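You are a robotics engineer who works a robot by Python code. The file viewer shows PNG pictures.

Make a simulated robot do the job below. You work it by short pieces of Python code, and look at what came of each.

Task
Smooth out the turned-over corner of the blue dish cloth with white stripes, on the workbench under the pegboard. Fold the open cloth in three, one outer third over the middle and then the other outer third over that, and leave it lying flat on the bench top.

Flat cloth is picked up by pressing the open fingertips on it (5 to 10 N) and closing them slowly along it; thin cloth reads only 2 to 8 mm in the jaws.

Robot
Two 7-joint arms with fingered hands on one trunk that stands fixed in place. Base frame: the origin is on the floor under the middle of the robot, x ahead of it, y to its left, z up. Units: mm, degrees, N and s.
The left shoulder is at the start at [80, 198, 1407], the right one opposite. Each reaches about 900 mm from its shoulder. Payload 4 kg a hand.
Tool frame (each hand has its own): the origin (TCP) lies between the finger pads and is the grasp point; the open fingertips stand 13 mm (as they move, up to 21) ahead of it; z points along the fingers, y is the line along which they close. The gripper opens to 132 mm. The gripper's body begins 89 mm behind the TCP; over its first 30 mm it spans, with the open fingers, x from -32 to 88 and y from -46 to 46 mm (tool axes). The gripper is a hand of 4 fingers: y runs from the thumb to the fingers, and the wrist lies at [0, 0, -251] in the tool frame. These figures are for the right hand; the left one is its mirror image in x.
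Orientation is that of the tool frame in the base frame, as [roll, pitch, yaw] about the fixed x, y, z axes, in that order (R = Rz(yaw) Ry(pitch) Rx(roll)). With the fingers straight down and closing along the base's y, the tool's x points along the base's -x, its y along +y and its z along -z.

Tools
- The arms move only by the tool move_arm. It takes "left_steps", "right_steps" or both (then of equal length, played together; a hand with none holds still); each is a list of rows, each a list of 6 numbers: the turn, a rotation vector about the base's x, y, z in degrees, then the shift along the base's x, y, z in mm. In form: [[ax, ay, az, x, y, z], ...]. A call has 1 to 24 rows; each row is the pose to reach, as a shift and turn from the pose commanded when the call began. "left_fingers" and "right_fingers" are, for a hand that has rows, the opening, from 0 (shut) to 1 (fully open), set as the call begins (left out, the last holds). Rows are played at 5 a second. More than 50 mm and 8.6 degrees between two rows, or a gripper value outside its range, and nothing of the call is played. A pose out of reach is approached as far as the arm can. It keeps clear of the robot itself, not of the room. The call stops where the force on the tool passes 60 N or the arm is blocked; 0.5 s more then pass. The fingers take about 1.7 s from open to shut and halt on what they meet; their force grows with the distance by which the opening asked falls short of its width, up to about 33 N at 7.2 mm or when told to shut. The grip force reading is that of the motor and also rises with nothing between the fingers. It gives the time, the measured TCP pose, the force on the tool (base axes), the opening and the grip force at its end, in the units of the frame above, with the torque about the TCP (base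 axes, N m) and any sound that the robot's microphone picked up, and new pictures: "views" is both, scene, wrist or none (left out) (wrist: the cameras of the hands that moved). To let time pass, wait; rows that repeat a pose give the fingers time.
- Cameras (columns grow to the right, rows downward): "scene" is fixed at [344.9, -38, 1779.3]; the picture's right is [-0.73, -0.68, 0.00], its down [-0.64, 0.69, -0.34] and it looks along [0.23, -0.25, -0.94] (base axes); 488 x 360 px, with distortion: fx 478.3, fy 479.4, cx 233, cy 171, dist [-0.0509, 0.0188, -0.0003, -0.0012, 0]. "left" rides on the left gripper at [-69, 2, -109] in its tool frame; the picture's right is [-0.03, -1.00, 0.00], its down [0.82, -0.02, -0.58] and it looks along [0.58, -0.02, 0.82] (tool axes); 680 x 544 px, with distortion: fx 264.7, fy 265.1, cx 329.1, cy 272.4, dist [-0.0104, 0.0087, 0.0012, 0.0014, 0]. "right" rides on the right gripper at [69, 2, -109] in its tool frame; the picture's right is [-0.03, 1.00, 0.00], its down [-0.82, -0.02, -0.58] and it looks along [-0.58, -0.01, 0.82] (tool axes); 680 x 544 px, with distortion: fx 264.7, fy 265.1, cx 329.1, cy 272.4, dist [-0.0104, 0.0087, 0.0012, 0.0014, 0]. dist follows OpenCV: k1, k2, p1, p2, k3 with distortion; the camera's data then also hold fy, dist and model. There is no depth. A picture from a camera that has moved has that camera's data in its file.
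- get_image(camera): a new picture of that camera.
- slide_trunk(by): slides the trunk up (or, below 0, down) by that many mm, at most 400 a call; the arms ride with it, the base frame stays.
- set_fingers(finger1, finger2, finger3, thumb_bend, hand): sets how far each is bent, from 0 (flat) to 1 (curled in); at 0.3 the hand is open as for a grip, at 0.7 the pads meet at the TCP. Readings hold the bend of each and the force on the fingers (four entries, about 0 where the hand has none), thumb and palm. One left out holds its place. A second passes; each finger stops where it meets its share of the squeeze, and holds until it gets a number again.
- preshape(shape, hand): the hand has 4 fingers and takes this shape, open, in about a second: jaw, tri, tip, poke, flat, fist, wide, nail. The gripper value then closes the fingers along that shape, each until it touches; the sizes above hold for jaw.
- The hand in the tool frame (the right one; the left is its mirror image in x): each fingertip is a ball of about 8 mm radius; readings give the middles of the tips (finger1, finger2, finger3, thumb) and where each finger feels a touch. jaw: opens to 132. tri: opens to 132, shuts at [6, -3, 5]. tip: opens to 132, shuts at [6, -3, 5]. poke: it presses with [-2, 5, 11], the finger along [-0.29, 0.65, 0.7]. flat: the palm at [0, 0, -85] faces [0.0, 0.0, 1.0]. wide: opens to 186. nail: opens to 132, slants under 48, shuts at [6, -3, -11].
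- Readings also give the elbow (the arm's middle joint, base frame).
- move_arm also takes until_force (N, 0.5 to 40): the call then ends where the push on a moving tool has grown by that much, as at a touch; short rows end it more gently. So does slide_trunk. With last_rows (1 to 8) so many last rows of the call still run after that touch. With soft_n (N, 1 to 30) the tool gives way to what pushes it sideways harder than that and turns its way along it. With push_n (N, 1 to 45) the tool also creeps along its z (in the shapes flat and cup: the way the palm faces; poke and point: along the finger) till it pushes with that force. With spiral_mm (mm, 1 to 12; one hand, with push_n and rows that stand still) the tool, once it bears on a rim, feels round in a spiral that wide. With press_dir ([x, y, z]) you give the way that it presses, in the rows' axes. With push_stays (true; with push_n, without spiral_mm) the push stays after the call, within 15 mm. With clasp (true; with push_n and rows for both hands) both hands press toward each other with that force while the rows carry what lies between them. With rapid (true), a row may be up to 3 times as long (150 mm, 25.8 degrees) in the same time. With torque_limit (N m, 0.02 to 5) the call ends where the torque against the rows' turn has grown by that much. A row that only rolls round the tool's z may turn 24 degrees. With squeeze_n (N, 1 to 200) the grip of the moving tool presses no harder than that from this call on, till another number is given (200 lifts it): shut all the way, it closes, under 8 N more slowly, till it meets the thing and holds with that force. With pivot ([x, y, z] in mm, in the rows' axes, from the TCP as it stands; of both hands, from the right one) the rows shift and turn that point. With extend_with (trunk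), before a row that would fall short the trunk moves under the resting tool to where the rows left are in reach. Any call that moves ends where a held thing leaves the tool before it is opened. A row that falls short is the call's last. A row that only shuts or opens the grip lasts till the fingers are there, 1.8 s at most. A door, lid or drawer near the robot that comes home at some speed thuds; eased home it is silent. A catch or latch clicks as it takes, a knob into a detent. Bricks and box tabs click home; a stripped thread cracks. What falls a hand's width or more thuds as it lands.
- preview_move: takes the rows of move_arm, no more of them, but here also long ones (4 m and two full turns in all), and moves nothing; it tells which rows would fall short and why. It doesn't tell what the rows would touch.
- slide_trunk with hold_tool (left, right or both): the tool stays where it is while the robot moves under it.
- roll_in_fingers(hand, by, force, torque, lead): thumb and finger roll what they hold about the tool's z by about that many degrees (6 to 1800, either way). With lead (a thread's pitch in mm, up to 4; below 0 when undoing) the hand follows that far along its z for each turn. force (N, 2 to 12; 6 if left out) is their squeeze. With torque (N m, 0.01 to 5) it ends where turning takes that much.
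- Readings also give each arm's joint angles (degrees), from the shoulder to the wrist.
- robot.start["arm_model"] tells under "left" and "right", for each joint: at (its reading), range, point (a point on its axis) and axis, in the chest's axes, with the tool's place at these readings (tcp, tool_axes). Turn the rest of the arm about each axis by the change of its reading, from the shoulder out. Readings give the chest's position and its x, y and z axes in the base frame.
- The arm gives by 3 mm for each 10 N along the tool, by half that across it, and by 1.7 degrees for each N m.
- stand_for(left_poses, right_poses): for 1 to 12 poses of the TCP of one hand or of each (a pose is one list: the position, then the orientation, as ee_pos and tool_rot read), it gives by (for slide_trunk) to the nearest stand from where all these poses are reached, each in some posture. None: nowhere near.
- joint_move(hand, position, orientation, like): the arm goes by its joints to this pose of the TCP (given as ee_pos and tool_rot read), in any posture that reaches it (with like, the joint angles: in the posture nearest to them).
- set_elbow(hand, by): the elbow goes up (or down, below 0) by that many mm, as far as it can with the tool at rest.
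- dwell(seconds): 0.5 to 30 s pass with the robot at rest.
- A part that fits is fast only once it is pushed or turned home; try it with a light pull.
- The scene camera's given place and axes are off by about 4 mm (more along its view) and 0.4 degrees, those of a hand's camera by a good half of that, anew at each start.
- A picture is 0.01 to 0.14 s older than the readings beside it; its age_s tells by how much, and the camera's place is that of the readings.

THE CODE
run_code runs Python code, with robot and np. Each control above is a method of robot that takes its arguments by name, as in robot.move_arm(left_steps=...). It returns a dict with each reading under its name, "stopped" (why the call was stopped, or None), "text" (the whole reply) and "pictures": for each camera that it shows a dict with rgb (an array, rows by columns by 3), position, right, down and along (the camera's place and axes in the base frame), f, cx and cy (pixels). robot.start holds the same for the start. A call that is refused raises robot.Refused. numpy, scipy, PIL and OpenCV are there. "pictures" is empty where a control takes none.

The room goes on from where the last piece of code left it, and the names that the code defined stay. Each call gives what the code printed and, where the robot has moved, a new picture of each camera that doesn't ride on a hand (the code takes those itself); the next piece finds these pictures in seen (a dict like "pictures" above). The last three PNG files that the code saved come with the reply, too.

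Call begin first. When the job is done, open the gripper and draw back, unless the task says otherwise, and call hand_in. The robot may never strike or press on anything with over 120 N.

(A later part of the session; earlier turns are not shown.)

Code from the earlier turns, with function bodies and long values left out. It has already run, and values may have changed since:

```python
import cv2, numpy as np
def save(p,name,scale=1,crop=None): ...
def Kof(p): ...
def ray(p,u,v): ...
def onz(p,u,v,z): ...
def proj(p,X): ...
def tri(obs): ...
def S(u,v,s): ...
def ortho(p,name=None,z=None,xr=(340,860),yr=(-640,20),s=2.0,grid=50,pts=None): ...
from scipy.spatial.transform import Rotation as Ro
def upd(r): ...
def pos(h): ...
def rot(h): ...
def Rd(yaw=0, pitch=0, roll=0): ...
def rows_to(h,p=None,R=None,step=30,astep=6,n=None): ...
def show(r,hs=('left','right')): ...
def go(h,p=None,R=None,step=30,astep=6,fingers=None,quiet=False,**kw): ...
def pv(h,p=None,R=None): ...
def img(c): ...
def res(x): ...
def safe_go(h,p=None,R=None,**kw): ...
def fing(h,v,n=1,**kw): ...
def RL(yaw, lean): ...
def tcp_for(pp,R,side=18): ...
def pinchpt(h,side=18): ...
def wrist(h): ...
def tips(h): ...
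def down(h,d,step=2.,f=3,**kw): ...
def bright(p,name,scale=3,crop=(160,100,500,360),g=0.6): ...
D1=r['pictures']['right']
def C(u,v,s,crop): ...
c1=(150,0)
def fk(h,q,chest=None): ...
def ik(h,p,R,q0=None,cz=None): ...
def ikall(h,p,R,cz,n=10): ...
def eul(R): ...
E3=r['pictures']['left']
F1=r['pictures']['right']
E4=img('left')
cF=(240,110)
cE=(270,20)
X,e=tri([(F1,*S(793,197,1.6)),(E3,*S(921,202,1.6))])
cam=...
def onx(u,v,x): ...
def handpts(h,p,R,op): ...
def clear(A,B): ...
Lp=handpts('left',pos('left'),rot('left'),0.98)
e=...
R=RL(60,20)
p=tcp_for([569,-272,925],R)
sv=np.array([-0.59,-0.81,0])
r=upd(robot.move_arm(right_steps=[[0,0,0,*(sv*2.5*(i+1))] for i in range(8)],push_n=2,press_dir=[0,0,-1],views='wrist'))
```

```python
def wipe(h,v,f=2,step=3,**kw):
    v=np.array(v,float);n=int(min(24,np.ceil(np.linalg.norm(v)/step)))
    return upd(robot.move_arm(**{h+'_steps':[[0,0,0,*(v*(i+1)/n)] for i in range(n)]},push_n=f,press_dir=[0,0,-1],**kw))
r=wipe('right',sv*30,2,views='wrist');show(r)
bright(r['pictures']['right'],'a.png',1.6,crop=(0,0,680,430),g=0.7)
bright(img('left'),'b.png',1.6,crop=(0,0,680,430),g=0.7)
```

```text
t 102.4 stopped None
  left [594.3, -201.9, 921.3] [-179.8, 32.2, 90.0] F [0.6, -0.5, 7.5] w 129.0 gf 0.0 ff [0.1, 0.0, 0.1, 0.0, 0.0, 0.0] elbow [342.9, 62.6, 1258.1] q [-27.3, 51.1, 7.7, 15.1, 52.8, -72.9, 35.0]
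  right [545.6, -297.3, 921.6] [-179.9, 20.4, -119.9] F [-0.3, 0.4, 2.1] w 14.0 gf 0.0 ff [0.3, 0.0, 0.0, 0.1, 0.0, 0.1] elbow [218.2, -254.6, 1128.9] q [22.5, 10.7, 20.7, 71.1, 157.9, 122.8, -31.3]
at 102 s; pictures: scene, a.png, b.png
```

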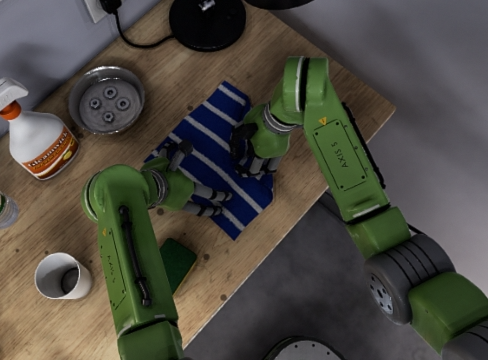

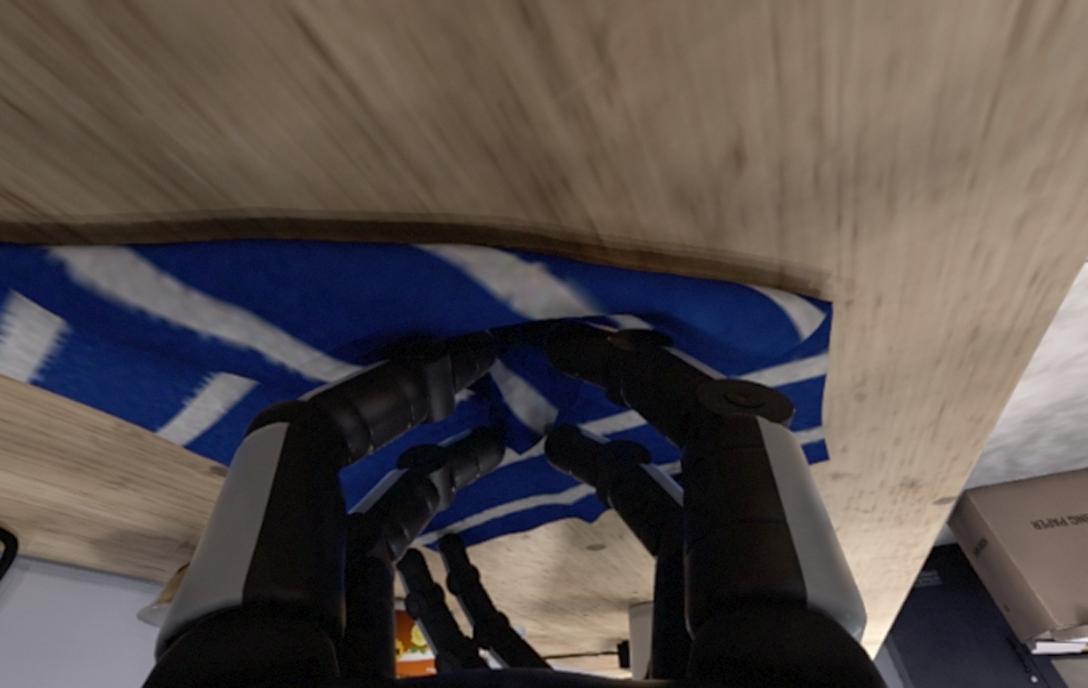

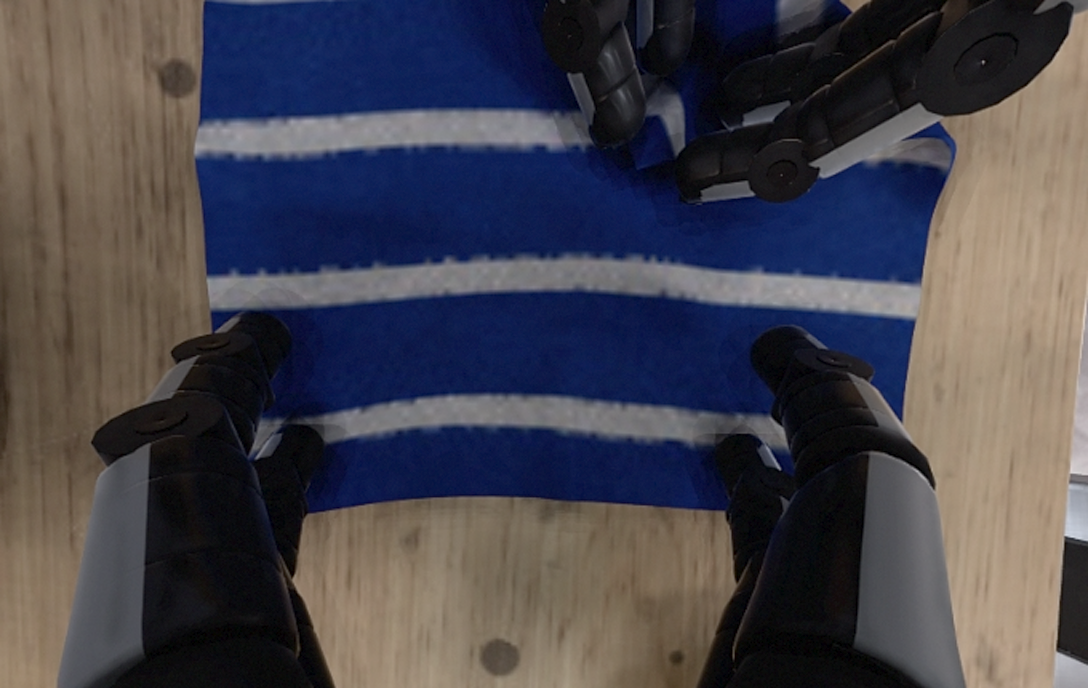

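```python
r=go('right',pos('right')+[3,4,10],None,step=3)
r=go('right',pos('right')+[0,0,25],None,step=8,fingers=0.5,views='both')
F2=r['pictures']['right']
bright(F2,'a.png',1.6,crop=(0,0,680,430),g=0.7)
E5=img('left');bright(E5,'b.png',1.6,crop=(0,0,680,430),g=0.7)
ortho(r['pictures']['scene'],'c.png',xr=(420,740),yr=(-460,-130),s=3.2)
```

```text
t 103.7 stopped None
  right [549.4, -293.2, 931.0] [-179.9, 20.3, -119.9] F [-0.7, 0.6, -1.0] w 13.9 gf 0.1 ff [0.0, 0.0, 0.0, 0.1, 0.1, 0.0] elbow [219.2, -252.3, 1130.6] q [22.0, 10.7, 21.6, 71.5, 157.0, 124.3, -31.3]
t 105.1 stopped None
  right [548.6, -294.7, 955.7] [-179.9, 20.4, -119.9] F [-1.5, 0.1, 0.6] w 64.9 gf 0.0 ff [0.0, 0.0, 0.1, 0.0, 0.0, 0.1] elbow [219.3, -256.5, 1133.7] q [22.0, 9.8, 24.9, 73.1, 153.5, 130.4, -33.7]
at 105 s; pictures: scene, a.png, b.png, c.png
```

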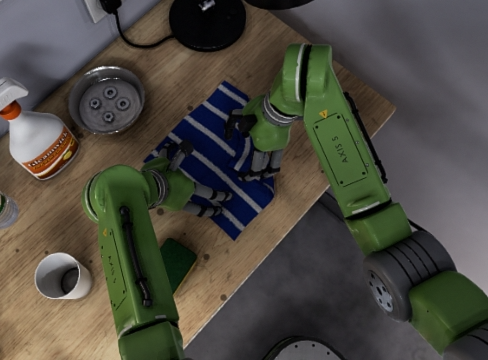

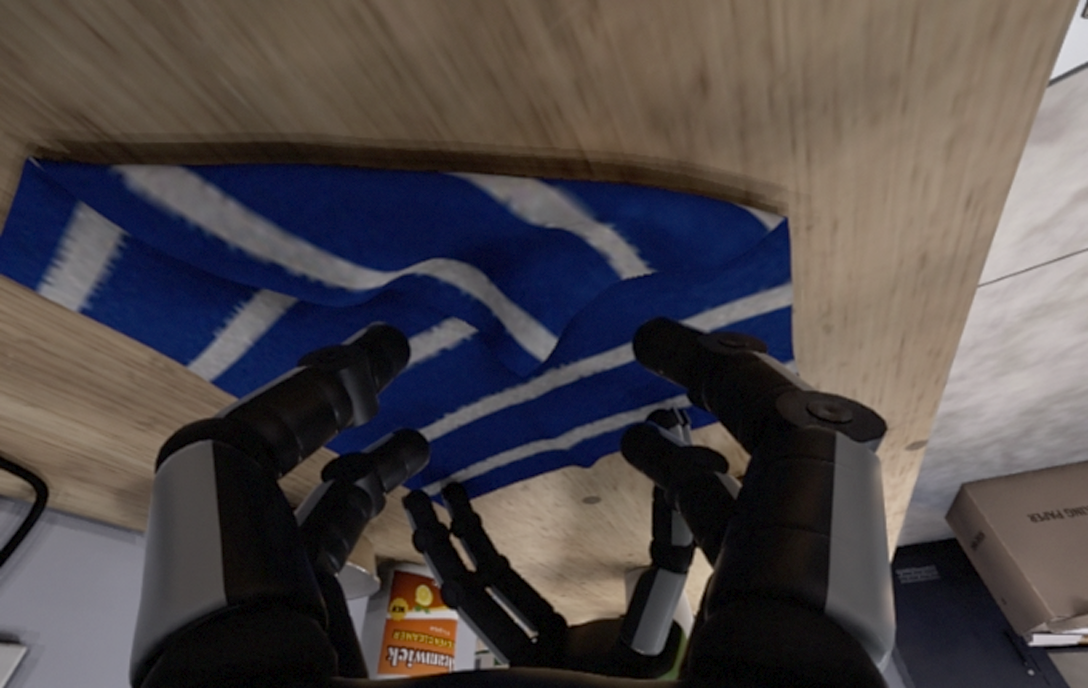

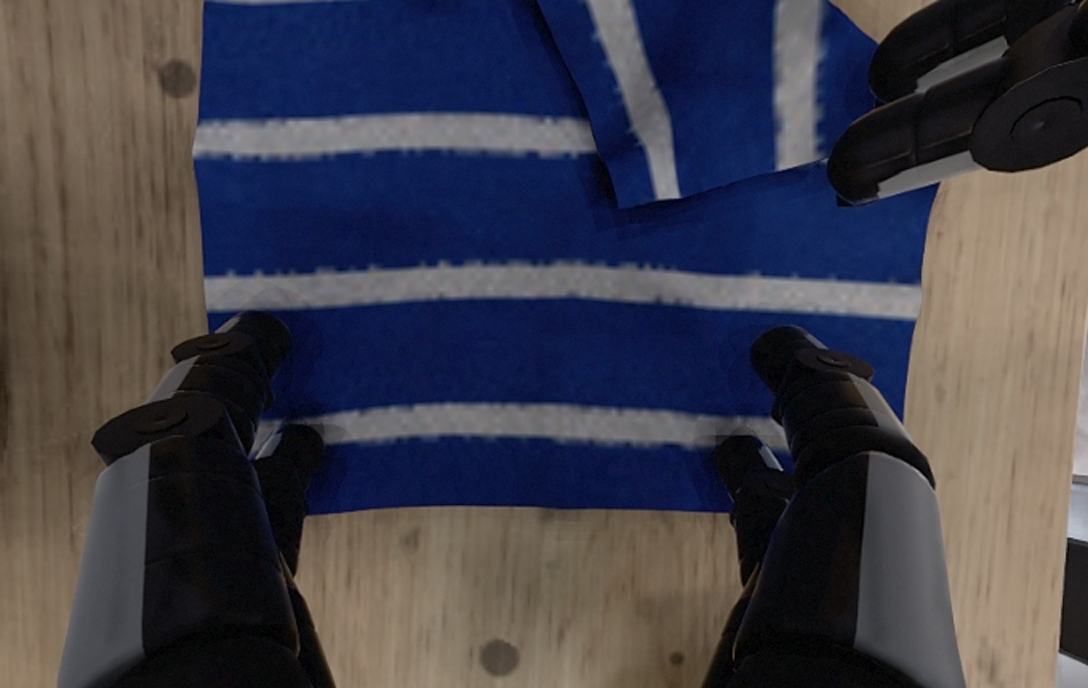

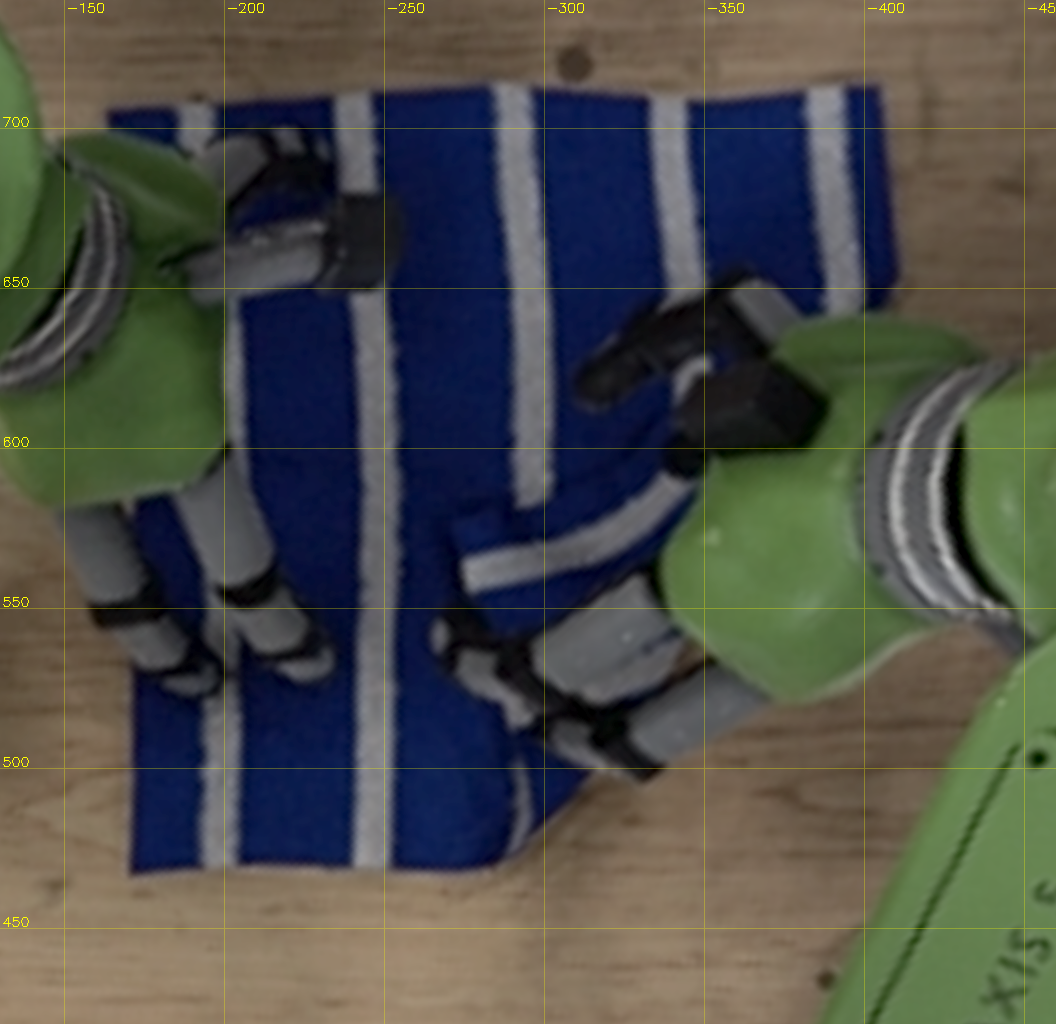

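```python
cF=(240,130);cE=(320,0)
bright(F2,'a.png',6,crop=(240,130,440,270),g=0.55)
bright(E5,'b.png',5,crop=(320,0,560,170),g=0.55)
for n,a,b in [('s1 outer',(543,362),(657,201)),('s1 inner',(558,341),(681,198)),('s2 a',(622,279),(778,171)),('tip',(523,376),(618,208))]:
    X,e=tri([(F2,*S(*a,1.6)),(E5,*S(*b,1.6))]);print(n,X.round(1),np.round(e,1))
```

```text
s1 outer [ 554.5 -271.5  912.2] [0.5 0.5]
s1 inner [ 545.5 -274.8  908. ] [0.7 0.7]
s2 a [ 513.1 -286.1  905.6] [1.5 1.5]
tip [ 566.5 -268.8  911.9] [0. 0.]
at 105 s; pictures: a.png, b.png
```

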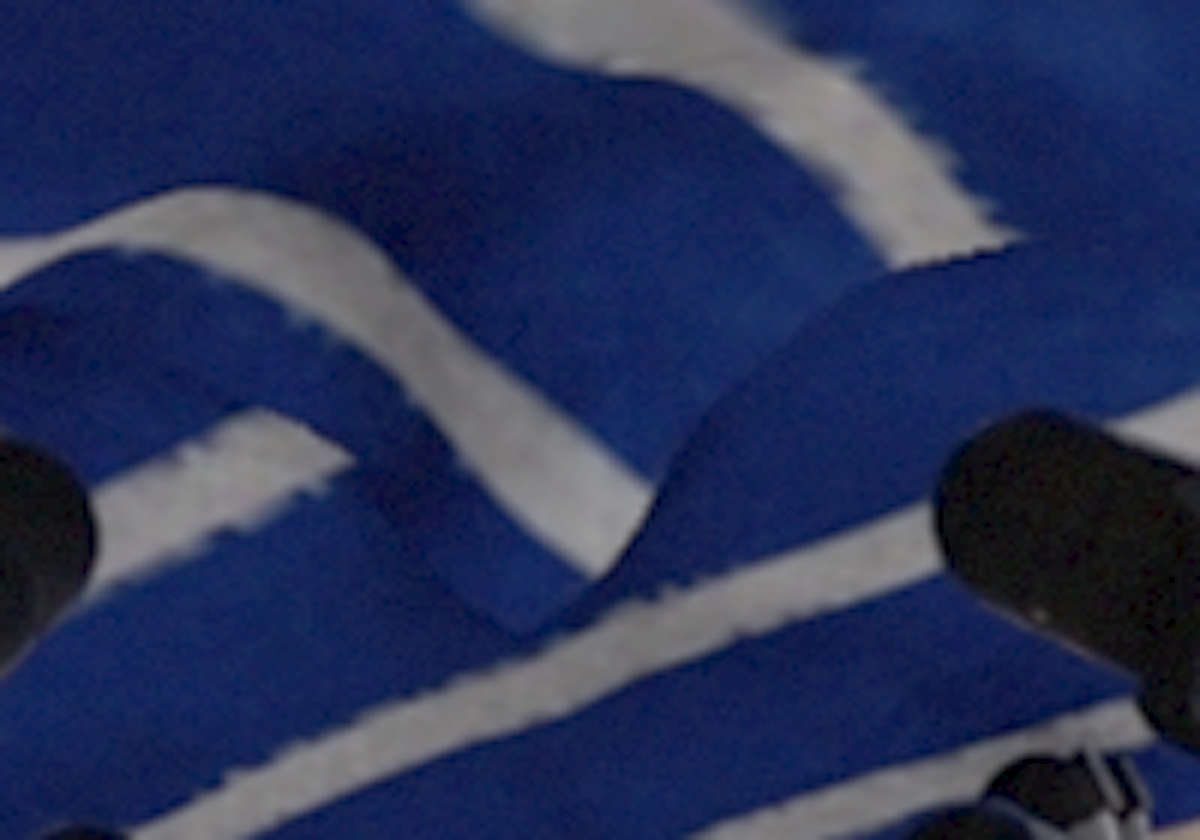

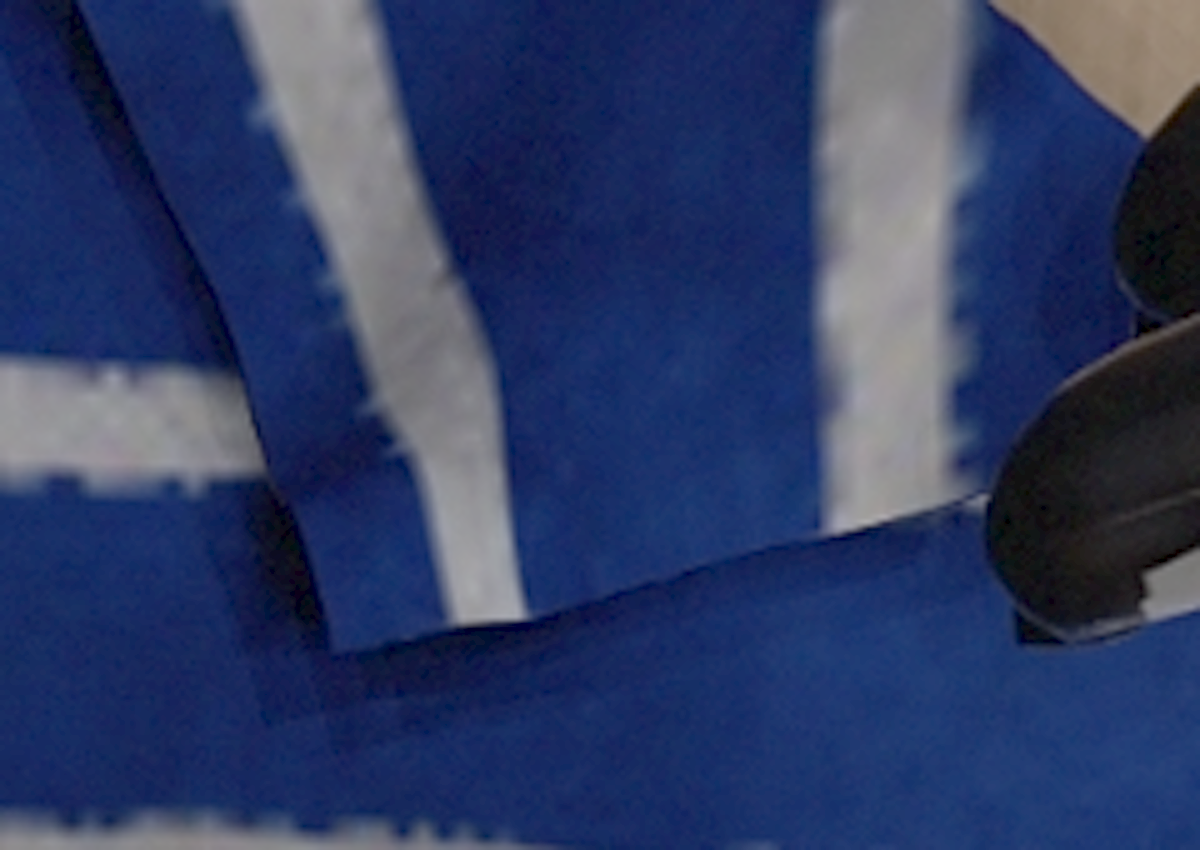

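```python
Lp=handpts('left',pos('left'),rot('left'),0.98)
for yaw,lean in [(-27,10),(-27,15),(-15,12),(-10,15),(0,15)]:
    R=RL(yaw,lean);p=tcp_for([561,-279,911],R)
    q,e,pts=ik('right',p,R)
    print(yaw,lean,round(clear(Lp,handpts('right',p,R,0.3))),q,e,pts[5].round())
```

```text
-27 10 13 [  9.  15.  15.  74. 138. 116.  69.] 0.0 [ 537. -267. 1167.]
-27 15 15 [  8.  11.  15.  79. 139. 111.  73.] 0.0 [ 517. -257. 1163.]
-15 12 16 [  9.  13.  16.  76. 142. 113.  59.] 0.0 [ 526. -270. 1166.]
-10 15 15 [ 10.  10.  16.  79. 145. 110.  55.] 0.0 [ 513. -271. 1163.]
0 15 6 [ 11.  10.  17.  78. 147. 110.  44.] 0.0 [ 512. -279. 1163.]
at 105 s; pictures: none, as the robot has not moved
```

```python
R=RL(-22,15)
r=go('right',tcp_for([540,-310,955],RL(20,15)),RL(20,15),fingers=0.27)
r=safe_go('right',tcp_for([548,-300,950],R),R)
r=safe_go('right',tcp_for([560,-279,940],R),R,step=10,views='both')
print(tips('right').round(1))
F3=r['pictures']['right'];bright(F3,'a.png',3,crop=(160,80,520,360),g=0.6)
E6=img('left');bright(E6,'b.png',3,crop=(240,0,620,260),g=0.6)
```

```text
t 107.0 stopped None
  right [556.1, -303.3, 964.0] [179.9, 14.7, -160.3] F [0.2, 0.1, 0.6] w 35.2 gf 0.1 ff [0.1, 0.0, 0.0, 0.0, 0.0, 0.1] elbow [210.6, -239.1, 1127.1] q [17.1, 6.9, 24.1, 81.6, 145.0, 125.3, 11.7]
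t 109.0 stopped None
  right [562.0, -306.7, 961.0] [-179.9, 15.1, 158.0] F [0.6, -0.2, -0.1] w 35.0 gf 0.0 ff [0.0, 0.0, 0.0, 0.0, 0.1, 0.1] elbow [209.6, -226.2, 1120.3] q [11.2, 7.5, 20.6, 84.7, 135.5, 121.2, 58.4]
t 110.1 stopped None
  right [577.4, -284.3, 949.4] [-179.8, 14.9, 158.1] F [-0.1, -0.6, -0.1] w 35.0 gf 0.0 ff [0.0, 0.0, 0.1, 0.1, 0.0, 0.1] elbow [220.5, -216.2, 1120.0] q [8.1, 9.8, 18.5, 82.2, 136.5, 118.0, 63.3]
[[ 571.9 -254.3  940.1]
 [ 604.9 -267.7  948.8]
 [ 584.5 -315.7  949.1]
 [ 553.  -302.3  940.3]]
at 110 s; pictures: scene, a.png, b.png
```

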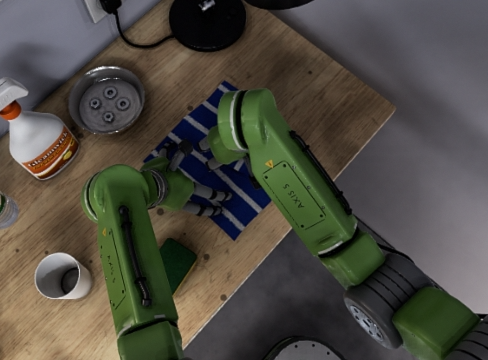

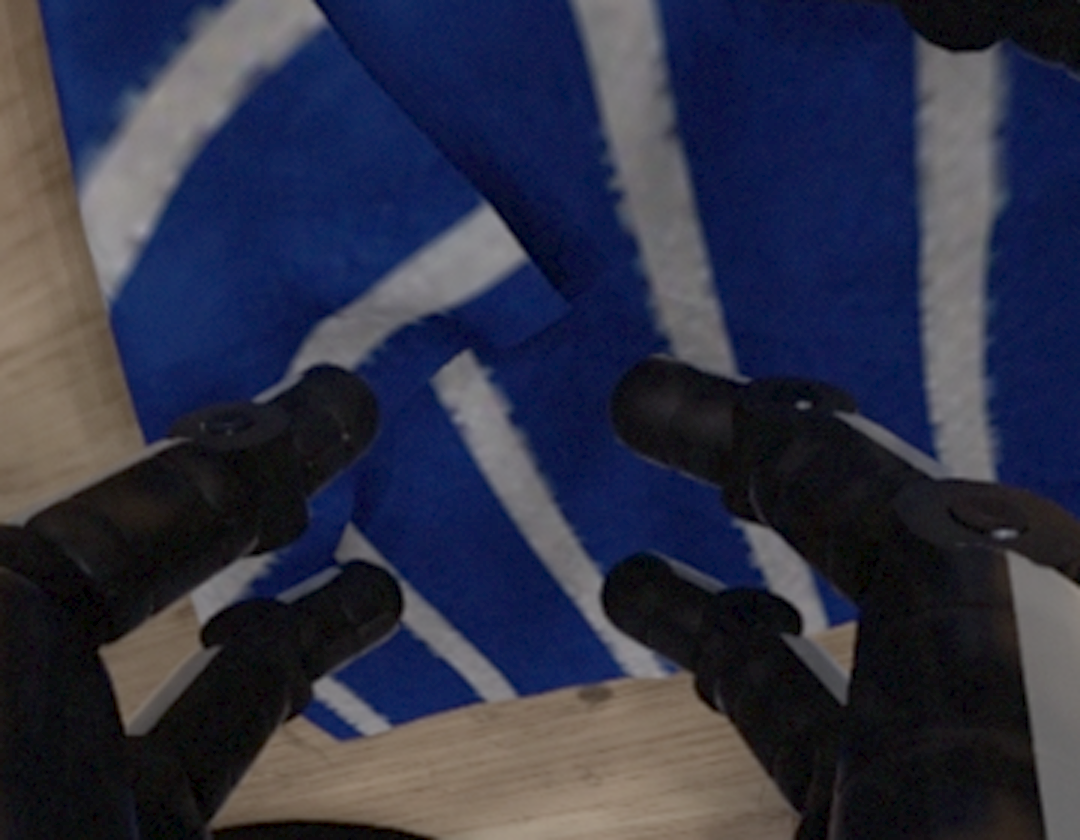

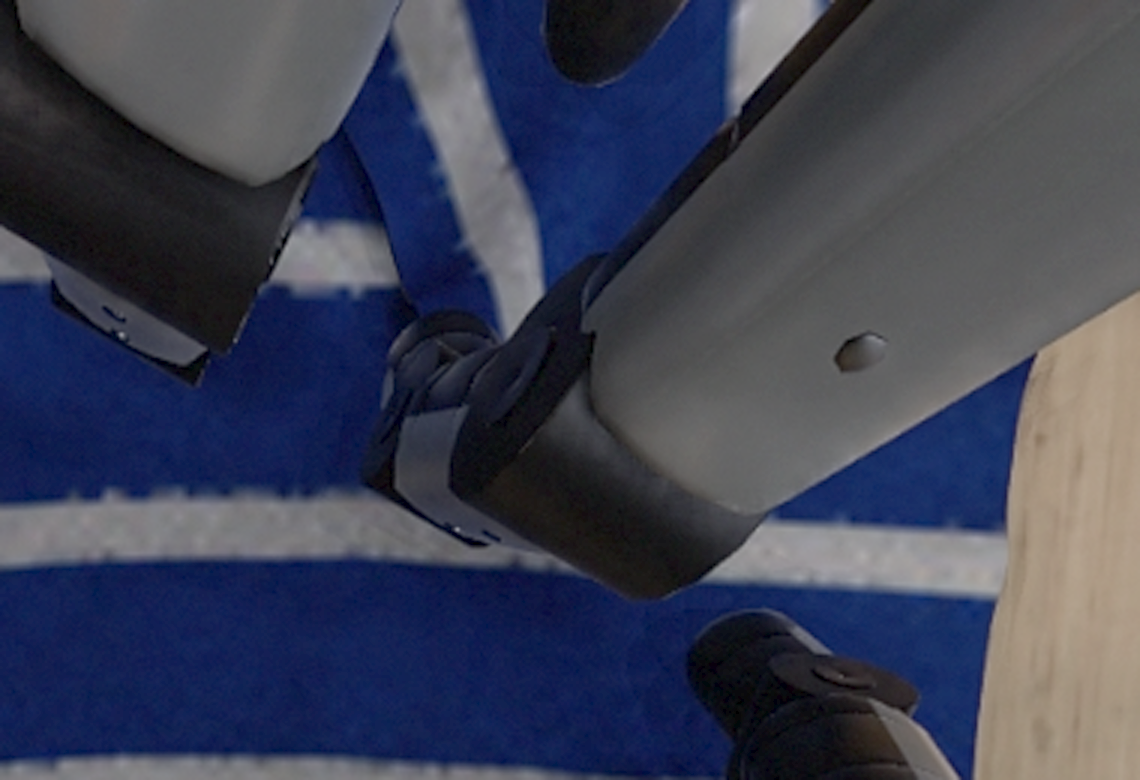

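```python
X,e=tri([(F3,*C(570,306,3,(160,80))),(F2,*S(523,376,1.6)),(E5,*S(618,208,1.6))]);print(X,e)
r=go('right',tcp_for([559.5,-278,920],R),R,step=5)
r=down('right',11,1,1.2,views='wrist');show(r);print(tips('right').round(1))
F4=r['pictures']['right'];bright(F4,'a.png',4,crop=(200,120,480,330),g=0.55)
```

```text
[ 566.32609711 -268.14720786  911.3084321 ] [1.166622905802647, 0.4489672776104543, 0.8746269971894266]
t 111.6 stopped None
  right [572.8, -284.6, 930.3] [179.5, 15.1, 158.0] F [0.2, 0.2, 0.0] w 35.0 gf 0.0 ff [0.1, 0.1, 0.1, 0.0, 0.0, 0.0] elbow [211.8, -217.5, 1115.7] q [8.3, 9.2, 16.5, 81.9, 139.5, 113.3, 65.9]
t 114.2 stopped stopped in row 11 (right hand): the force on the tool changed by as much as was asked; the commanded pose now lies on the row's line, as far along as the tool got
  left [594.7, -201.7, 921.5] [179.7, 32.1, 90.1] F [-0.5, 0.6, 7.7] w 129.0 gf 0.1 ff [0.0, 0.0, 0.3, 0.1, 0.0, 0.0] elbow [337.5, 64.1, 1255.1] q [-27.4, 50.6, 8.1, 15.3, 52.5, -72.6, 35.1]
  right [571.5, -283.4, 920.9] [179.7, 15.1, 157.9] F [0.2, 0.0, -0.4] w 35.0 gf 0.0 ff [0.0, 0.0, 0.0, 0.0, 0.0, 0.1] elbow [209.4, -214.9, 1113.4] q [8.3, 9.4, 15.5, 81.2, 140.5, 111.3, 67.1]
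[[ 566.1 -253.3  911.8]
 [ 599.  -266.8  920.5]
 [ 578.5 -314.8  920.4]
 [ 547.2 -301.3  911.5]]
at 114 s; pictures: scene, a.png
```

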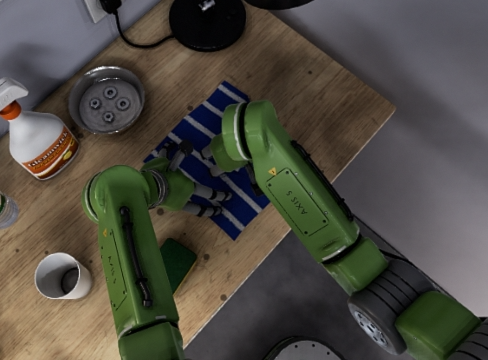

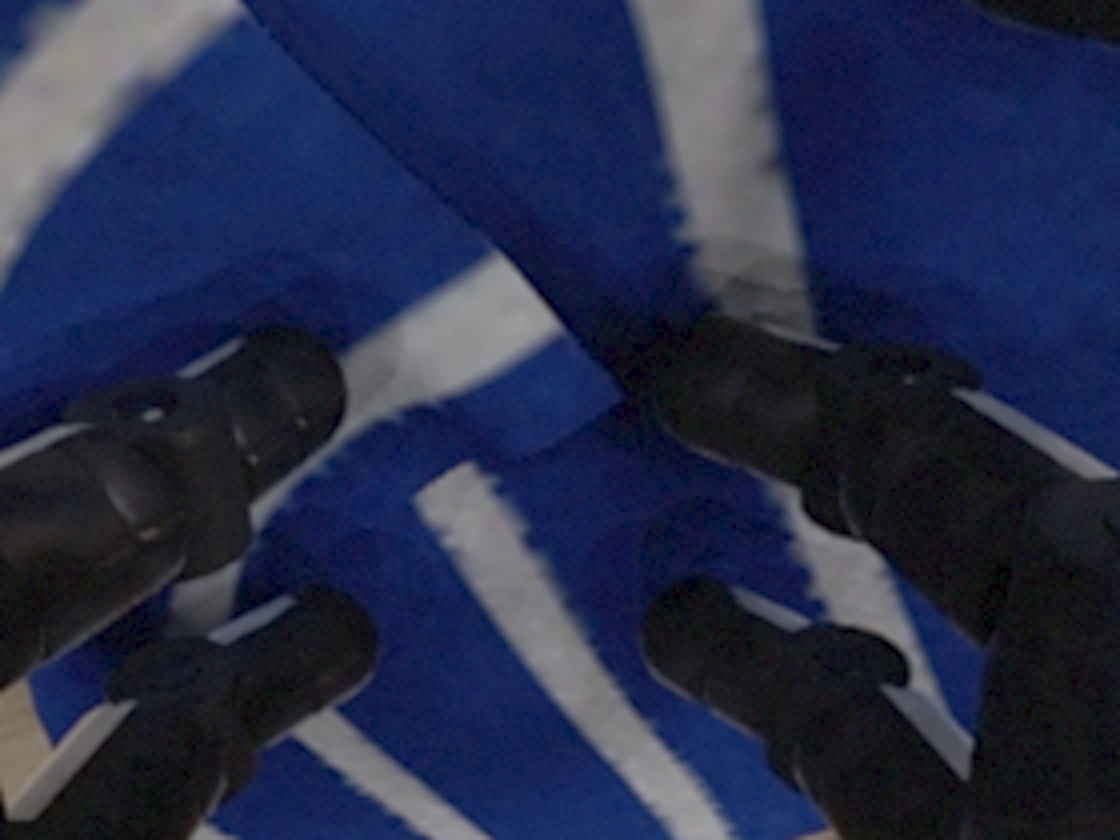

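```python
r=go('right',pos('right')+[3.5,-1.4,0],None)
r=upd(robot.move_arm(right_steps=[[0]*6]*4,push_n=1.5,press_dir=[0,0,-1]));show(r,['right']);print(tips('right').round(1))
r=upd(robot.move_arm(right_steps=[[0,0,0,-1,-2.5,0],[0,0,0,-2,-5,0],[0,0,0,-2,-5,0]],right_fingers=0.16,views='wrist'));show(r,['right']);print(tips('right').round(1))
F4=r['pictures']['right'];bright(F4,'a.png',4,crop=(200,120,480,330),g=0.55)
```

```text
t 114.9 stopped None
  right [575.5, -284.3, 921.6] [179.7, 15.0, 157.9] F [-0.3, -0.2, -0.1] w 35.0 gf 0.0 ff [0.1, 0.0, 0.1, 0.0, 0.1, 0.0] elbow [213.3, -217.7, 1117.2] q [8.3, 9.9, 15.4, 80.7, 140.7, 111.1, 67.1]
t 116.0 stopped None
  right [575.7, -284.6, 921.3] [179.7, 15.1, 158.0] F [-1.4, 0.2, 1.2] w 35.0 gf 0.1 ff [0.0, 0.0, 0.0, 0.0, 0.0, 0.0] elbow [213.3, -217.7, 1117.2] q [8.3, 10.1, 15.3, 80.5, 140.7, 110.9, 67.2]
[[ 570.3 -254.6  912.2]
 [ 603.2 -268.   920.9]
 [ 582.8 -316.   920.8]
 [ 551.3 -302.8  910.9]]
t 117.1 stopped None
  right [572.1, -290.0, 919.8] [179.7, 15.1, 157.8] F [-0.9, 0.2, -0.2] w 19.2 gf 4.0 ff [0.0, 0.0, 0.0, 0.0, 0.1, 0.1] elbow [211.7, -220.9, 1114.8] q [9.0, 9.7, 15.3, 80.8, 141.0, 110.8, 66.6]
[[ 559.8 -274.5  914.1]
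 [ 591.8 -289.3  923.7]
 [ 583.9 -305.6  924. ]
 [ 551.3 -295.2  913.2]]
at 117 s; pictures: scene, a.png
```

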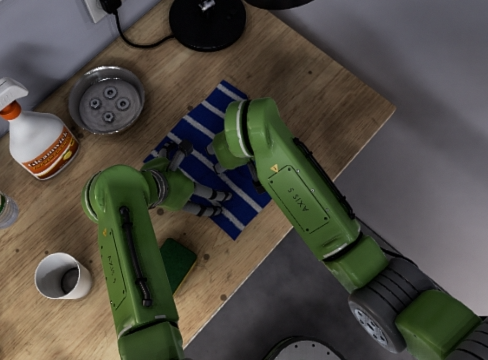

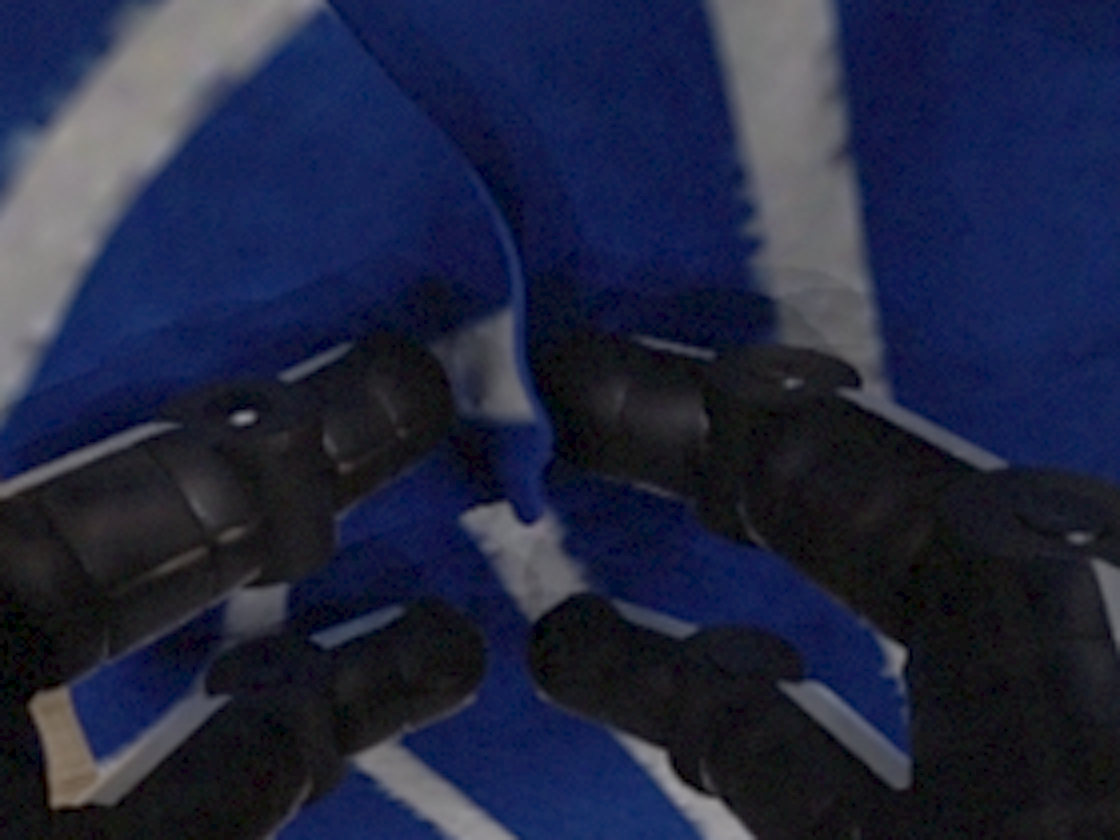

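```python
r=upd(robot.move_arm(right_steps=[[0]*6]*6,right_fingers=0,squeeze_n=7));show(r,['right']);print(r['right_fingertips'])
r=go('right',pos('right')+[-7,-10,20],None,step=4,views='both');show(r,['left'])
bright(r['pictures']['right'],'a.png',1.6,crop=(0,0,680,430),g=0.6)
bright(img('left'),'b.png',1.6,crop=(0,0,680,430),g=0.7)
```

```text
t 118.7 stopped None
  right [572.4, -290.1, 920.1] [179.7, 15.2, 157.8] F [0.7, -0.3, 0.1] w 7.4 gf 7.1 ff [0.0, 0.1, 0.0, 0.0, 0.0, 0.0] elbow [211.7, -220.9, 1114.8] q [9.0, 9.7, 15.4, 80.8, 141.0, 110.8, 66.6]
[[19.3, 6.8, 2.3], [-18.4, 6.5, 3.1], [-17.9, -7.7, 2.2], [18.6, -9.3, 4.4]]
t 120.3 stopped None
  right [566.5, -299.9, 938.5] [179.7, 15.2, 157.8] F [0.1, 0.1, -0.2] w 5.8 gf 7.0 ff [0.0, 0.0, 0.0, 0.1, 0.1, 0.0] elbow [207.5, -221.5, 1117.3] q [10.5, 8.2, 17.9, 83.1, 138.8, 115.7, 62.5]
t 120.3 stopped None
  left [594.2, -201.8, 921.4] [-180.0, 32.2, 90.0] F [-1.6, 0.2, 7.6] w 129.3 gf 0.1 ff [0.0, 0.1, 0.2, 0.0, 0.0, 0.0] elbow [342.6, 63.0, 1252.9] q [-27.4, 51.0, 7.8, 15.1, 52.7, -72.8, 35.0]
at 121 s; pictures: scene, a.png, b.png
```

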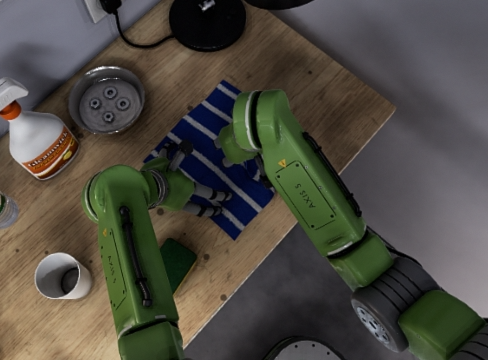

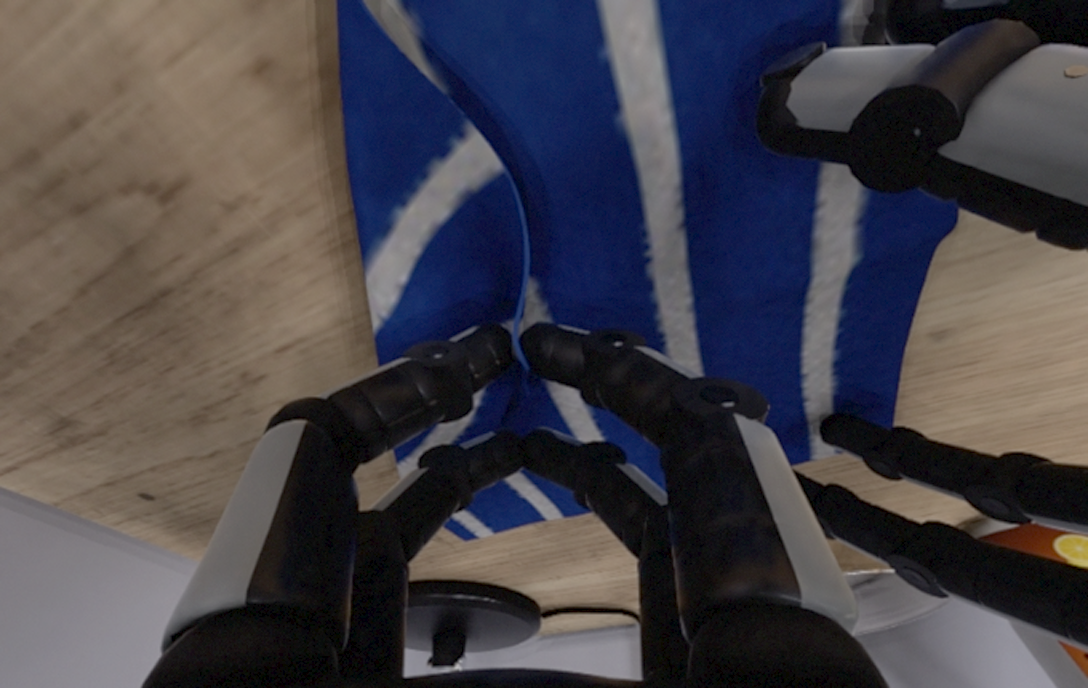

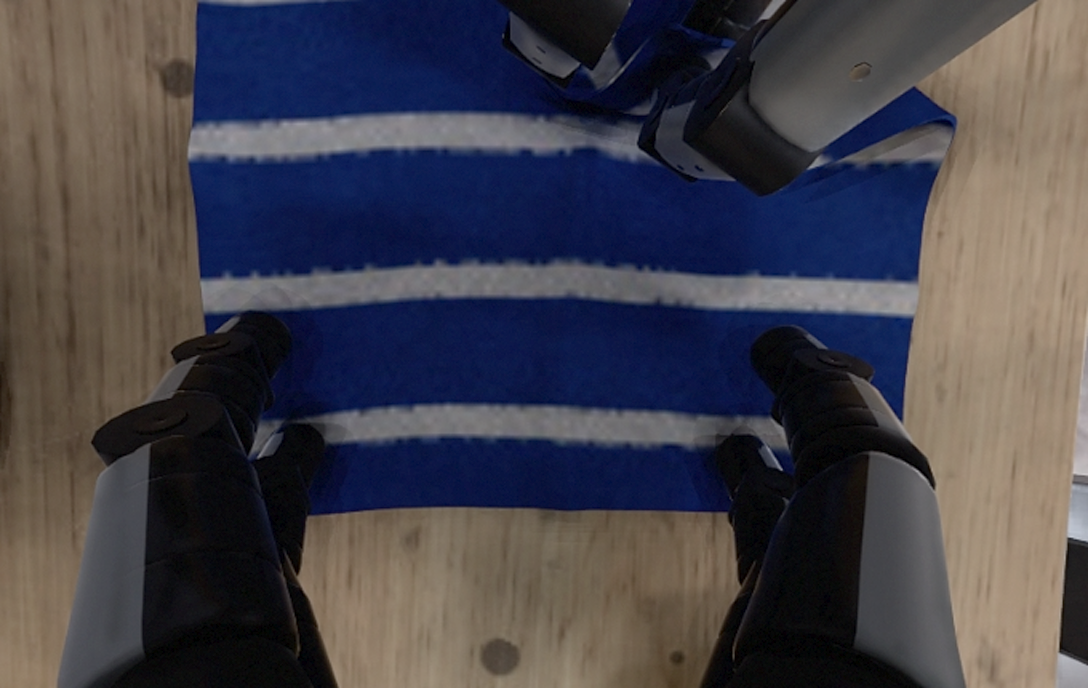

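```python
def path_rows(h,way,side=18,per=None,step=8):
    # way: list of (pinch point, R); rows relative to the present pose
    p0=pos(h);R0=rot(h);a=(pinchpt(h,side),R0);rows=[]
    for k,(pp,R) in enumerate(way):
        pp=np.array(pp,float);rv=(R*a[1].inv()).as_rotvec()
        n=per[k] if per else int(max(1,np.ceil(np.linalg.norm(pp-a[0])/step),np.ceil(np.degrees(np.linalg.norm(rv))/5)))
        for i in range(n):
            t=(i+1)/n;Ri=Ro.from_rotvec(rv*t)*a[1];pi=tcp_for(a[0]+(pp-a[0])*t,Ri,side)
            rows.append([float(v) for v in np.r_[(Ri*R0.inv()).as_rotvec(degrees=True),pi-p0]])
        a=(pp,R)
    return rows
def toward(d,ang):
    d=np.array([d[0],d[1],0.]);d/=np.linalg.norm(d);return Ro.from_rotvec(np.cross([0,0,1],d)*np.radians(ang))
way=[([524,-328,950],toward(sv,5)*RL(-28,15)),([498,-364,944],toward(sv,14)*RL(-35,15)),([481,-387,926],toward(sv,20)*RL(-40,15))]
rows=path_rows('right',way);print(len(rows))
t=robot.preview_move(right_steps=rows)['text'];print(t)
if 'every row' in t:
    r=upd(robot.move_arm(right_steps=rows,views='both'));show(r);print(pinchpt('right'))
    bright(r['pictures']['right'],'a.png',1.6,crop=(0,0,680,430),g=0.6)
    ortho(r['pictures']['scene'],'c.png',xr=(420,740),yr=(-460,-130),s=3.2)
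```

```text
18
every row is in reach
right fingertips at the last pose, as now bent (base frame): [[485.0, -382.0, 930.0], [509.0, -408.0, 938.0], [502.0, -416.0, 934.0], [476.0, -394.0, 924.0]]
t 124.8 stopped None
  left [594.1, -201.7, 921.5] [-179.9, 32.2, 90.0] F [0.9, -0.5, 7.0] w 129.5 gf 0.0 ff [0.1, 0.0, 0.0, 0.0, 0.0, 0.0] elbow [342.5, 64.7, 1255.6] q [-27.3, 51.3, 7.4, 15.0, 52.9, -72.9, 34.8]
  right [491.8, -400.4, 936.0] [159.7, 12.6, 135.5] F [0.0, 0.1, 0.8] w 5.8 gf 6.8 ff [0.0, 0.0, 0.0, 0.0, 0.1, 0.0] elbow [153.0, -246.5, 1101.1] q [36.0, 0.4, 17.3, 91.6, 160.4, 114.5, 62.0]
[ 481.21617111 -387.56722577  927.49691399]
at 125 s; pictures: scene, a.png, c.png
```

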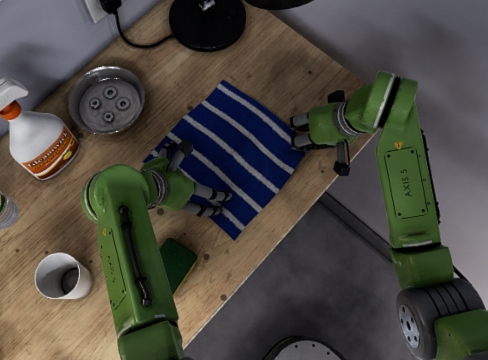

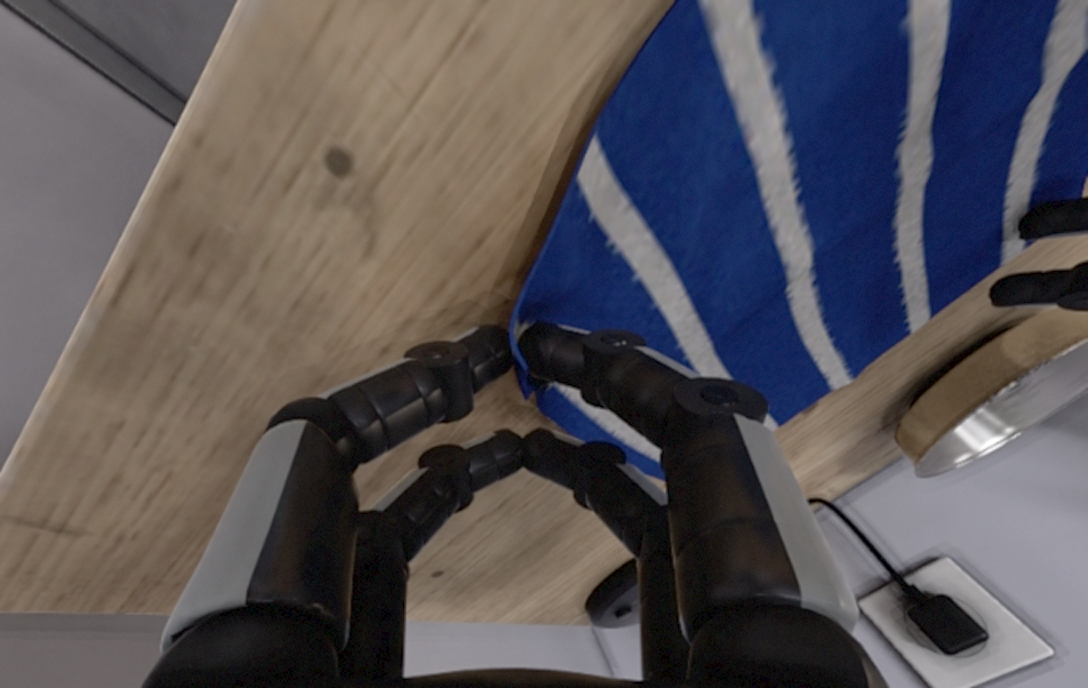

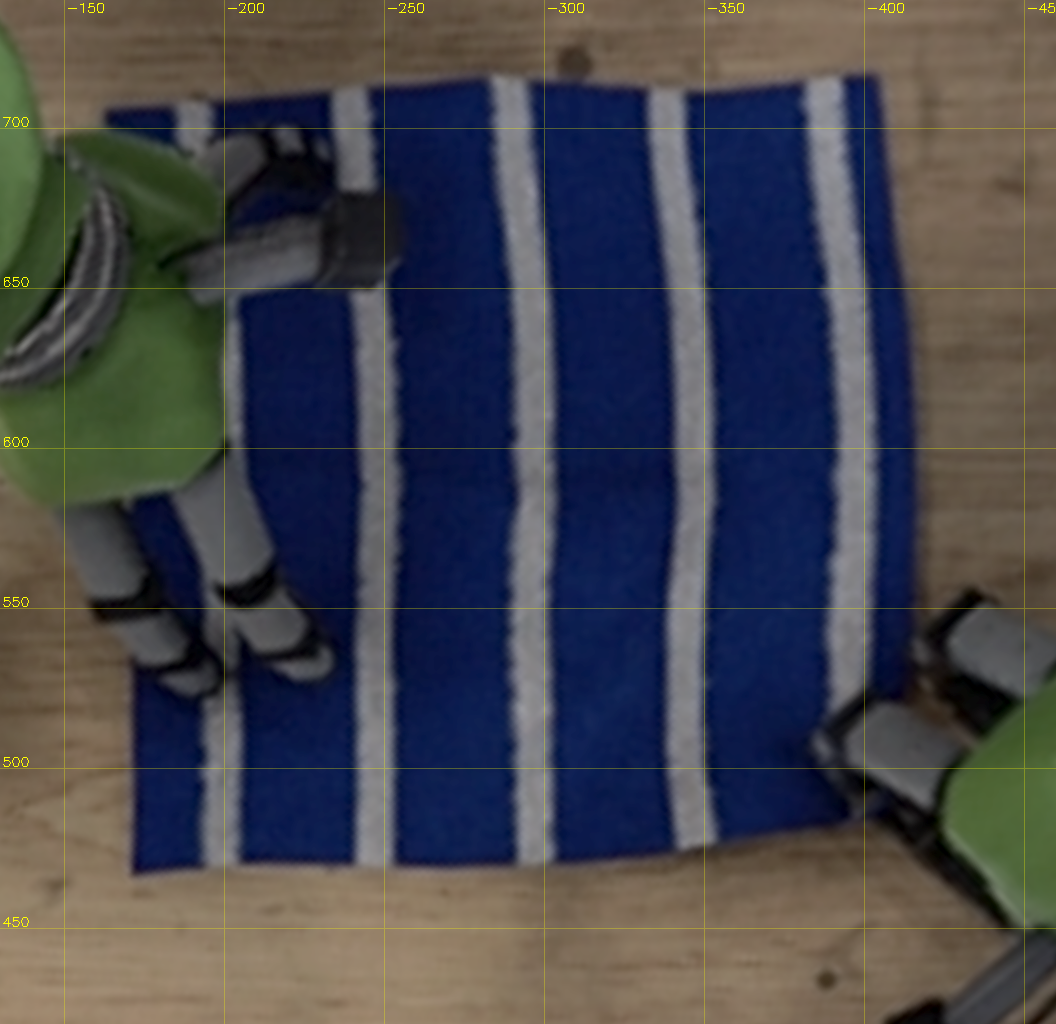

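```python
Rn=toward(sv,16)*RL(-42,15)
r=upd(robot.move_arm(right_steps=path_rows('right',[([475,-393,917],Rn)],step=3)));show(r,['right'])
r=fing('right',0.25,n=3,views='wrist');show(r,['right'])
bright(r['pictures']['right'],'a.png',3,crop=(160,80,520,360),g=0.6)
r=go('right',pos('right')+[-8,-10,40],None,step=8,views='wrist')
bright(r['pictures']['right'],'b.png',3,crop=(160,80,520,360),g=0.6)
```

```text
t 126.3 stopped None
  right [486.1, -405.0, 923.1] [163.4, 12.8, 133.6] F [-0.8, -0.2, 0.5] w 5.8 gf 6.8 ff [0.0, 0.0, 0.0, 0.0, 0.0, 0.0] elbow [147.0, -245.4, 1095.0] q [34.6, -0.1, 16.9, 91.5, 156.7, 112.8, 65.4]
t 128.0 stopped None
  right [485.4, -405.2, 925.0] [163.5, 12.8, 133.7] F [1.5, -0.2, 2.9] w 33.3 gf 0.0 ff [0.0, 0.0, 0.0, 0.0, 3.3, 0.0] elbow [147.0, -245.5, 1096.6] q [34.6, 0.0, 17.0, 91.4, 156.6, 113.0, 65.3]
t 129.6 stopped None
  right [477.2, -416.4, 964.8] [163.3, 12.8, 133.6] F [-0.2, -0.3, -0.4] w 33.5 gf 0.1 ff [0.1, 0.1, 0.0, 0.0, 0.0, 0.0] elbow [154.5, -251.3, 1103.2] q [36.7, -0.8, 21.7, 94.0, 151.7, 123.2, 59.3]
at 130 s; pictures: scene, a.png, b.png
```

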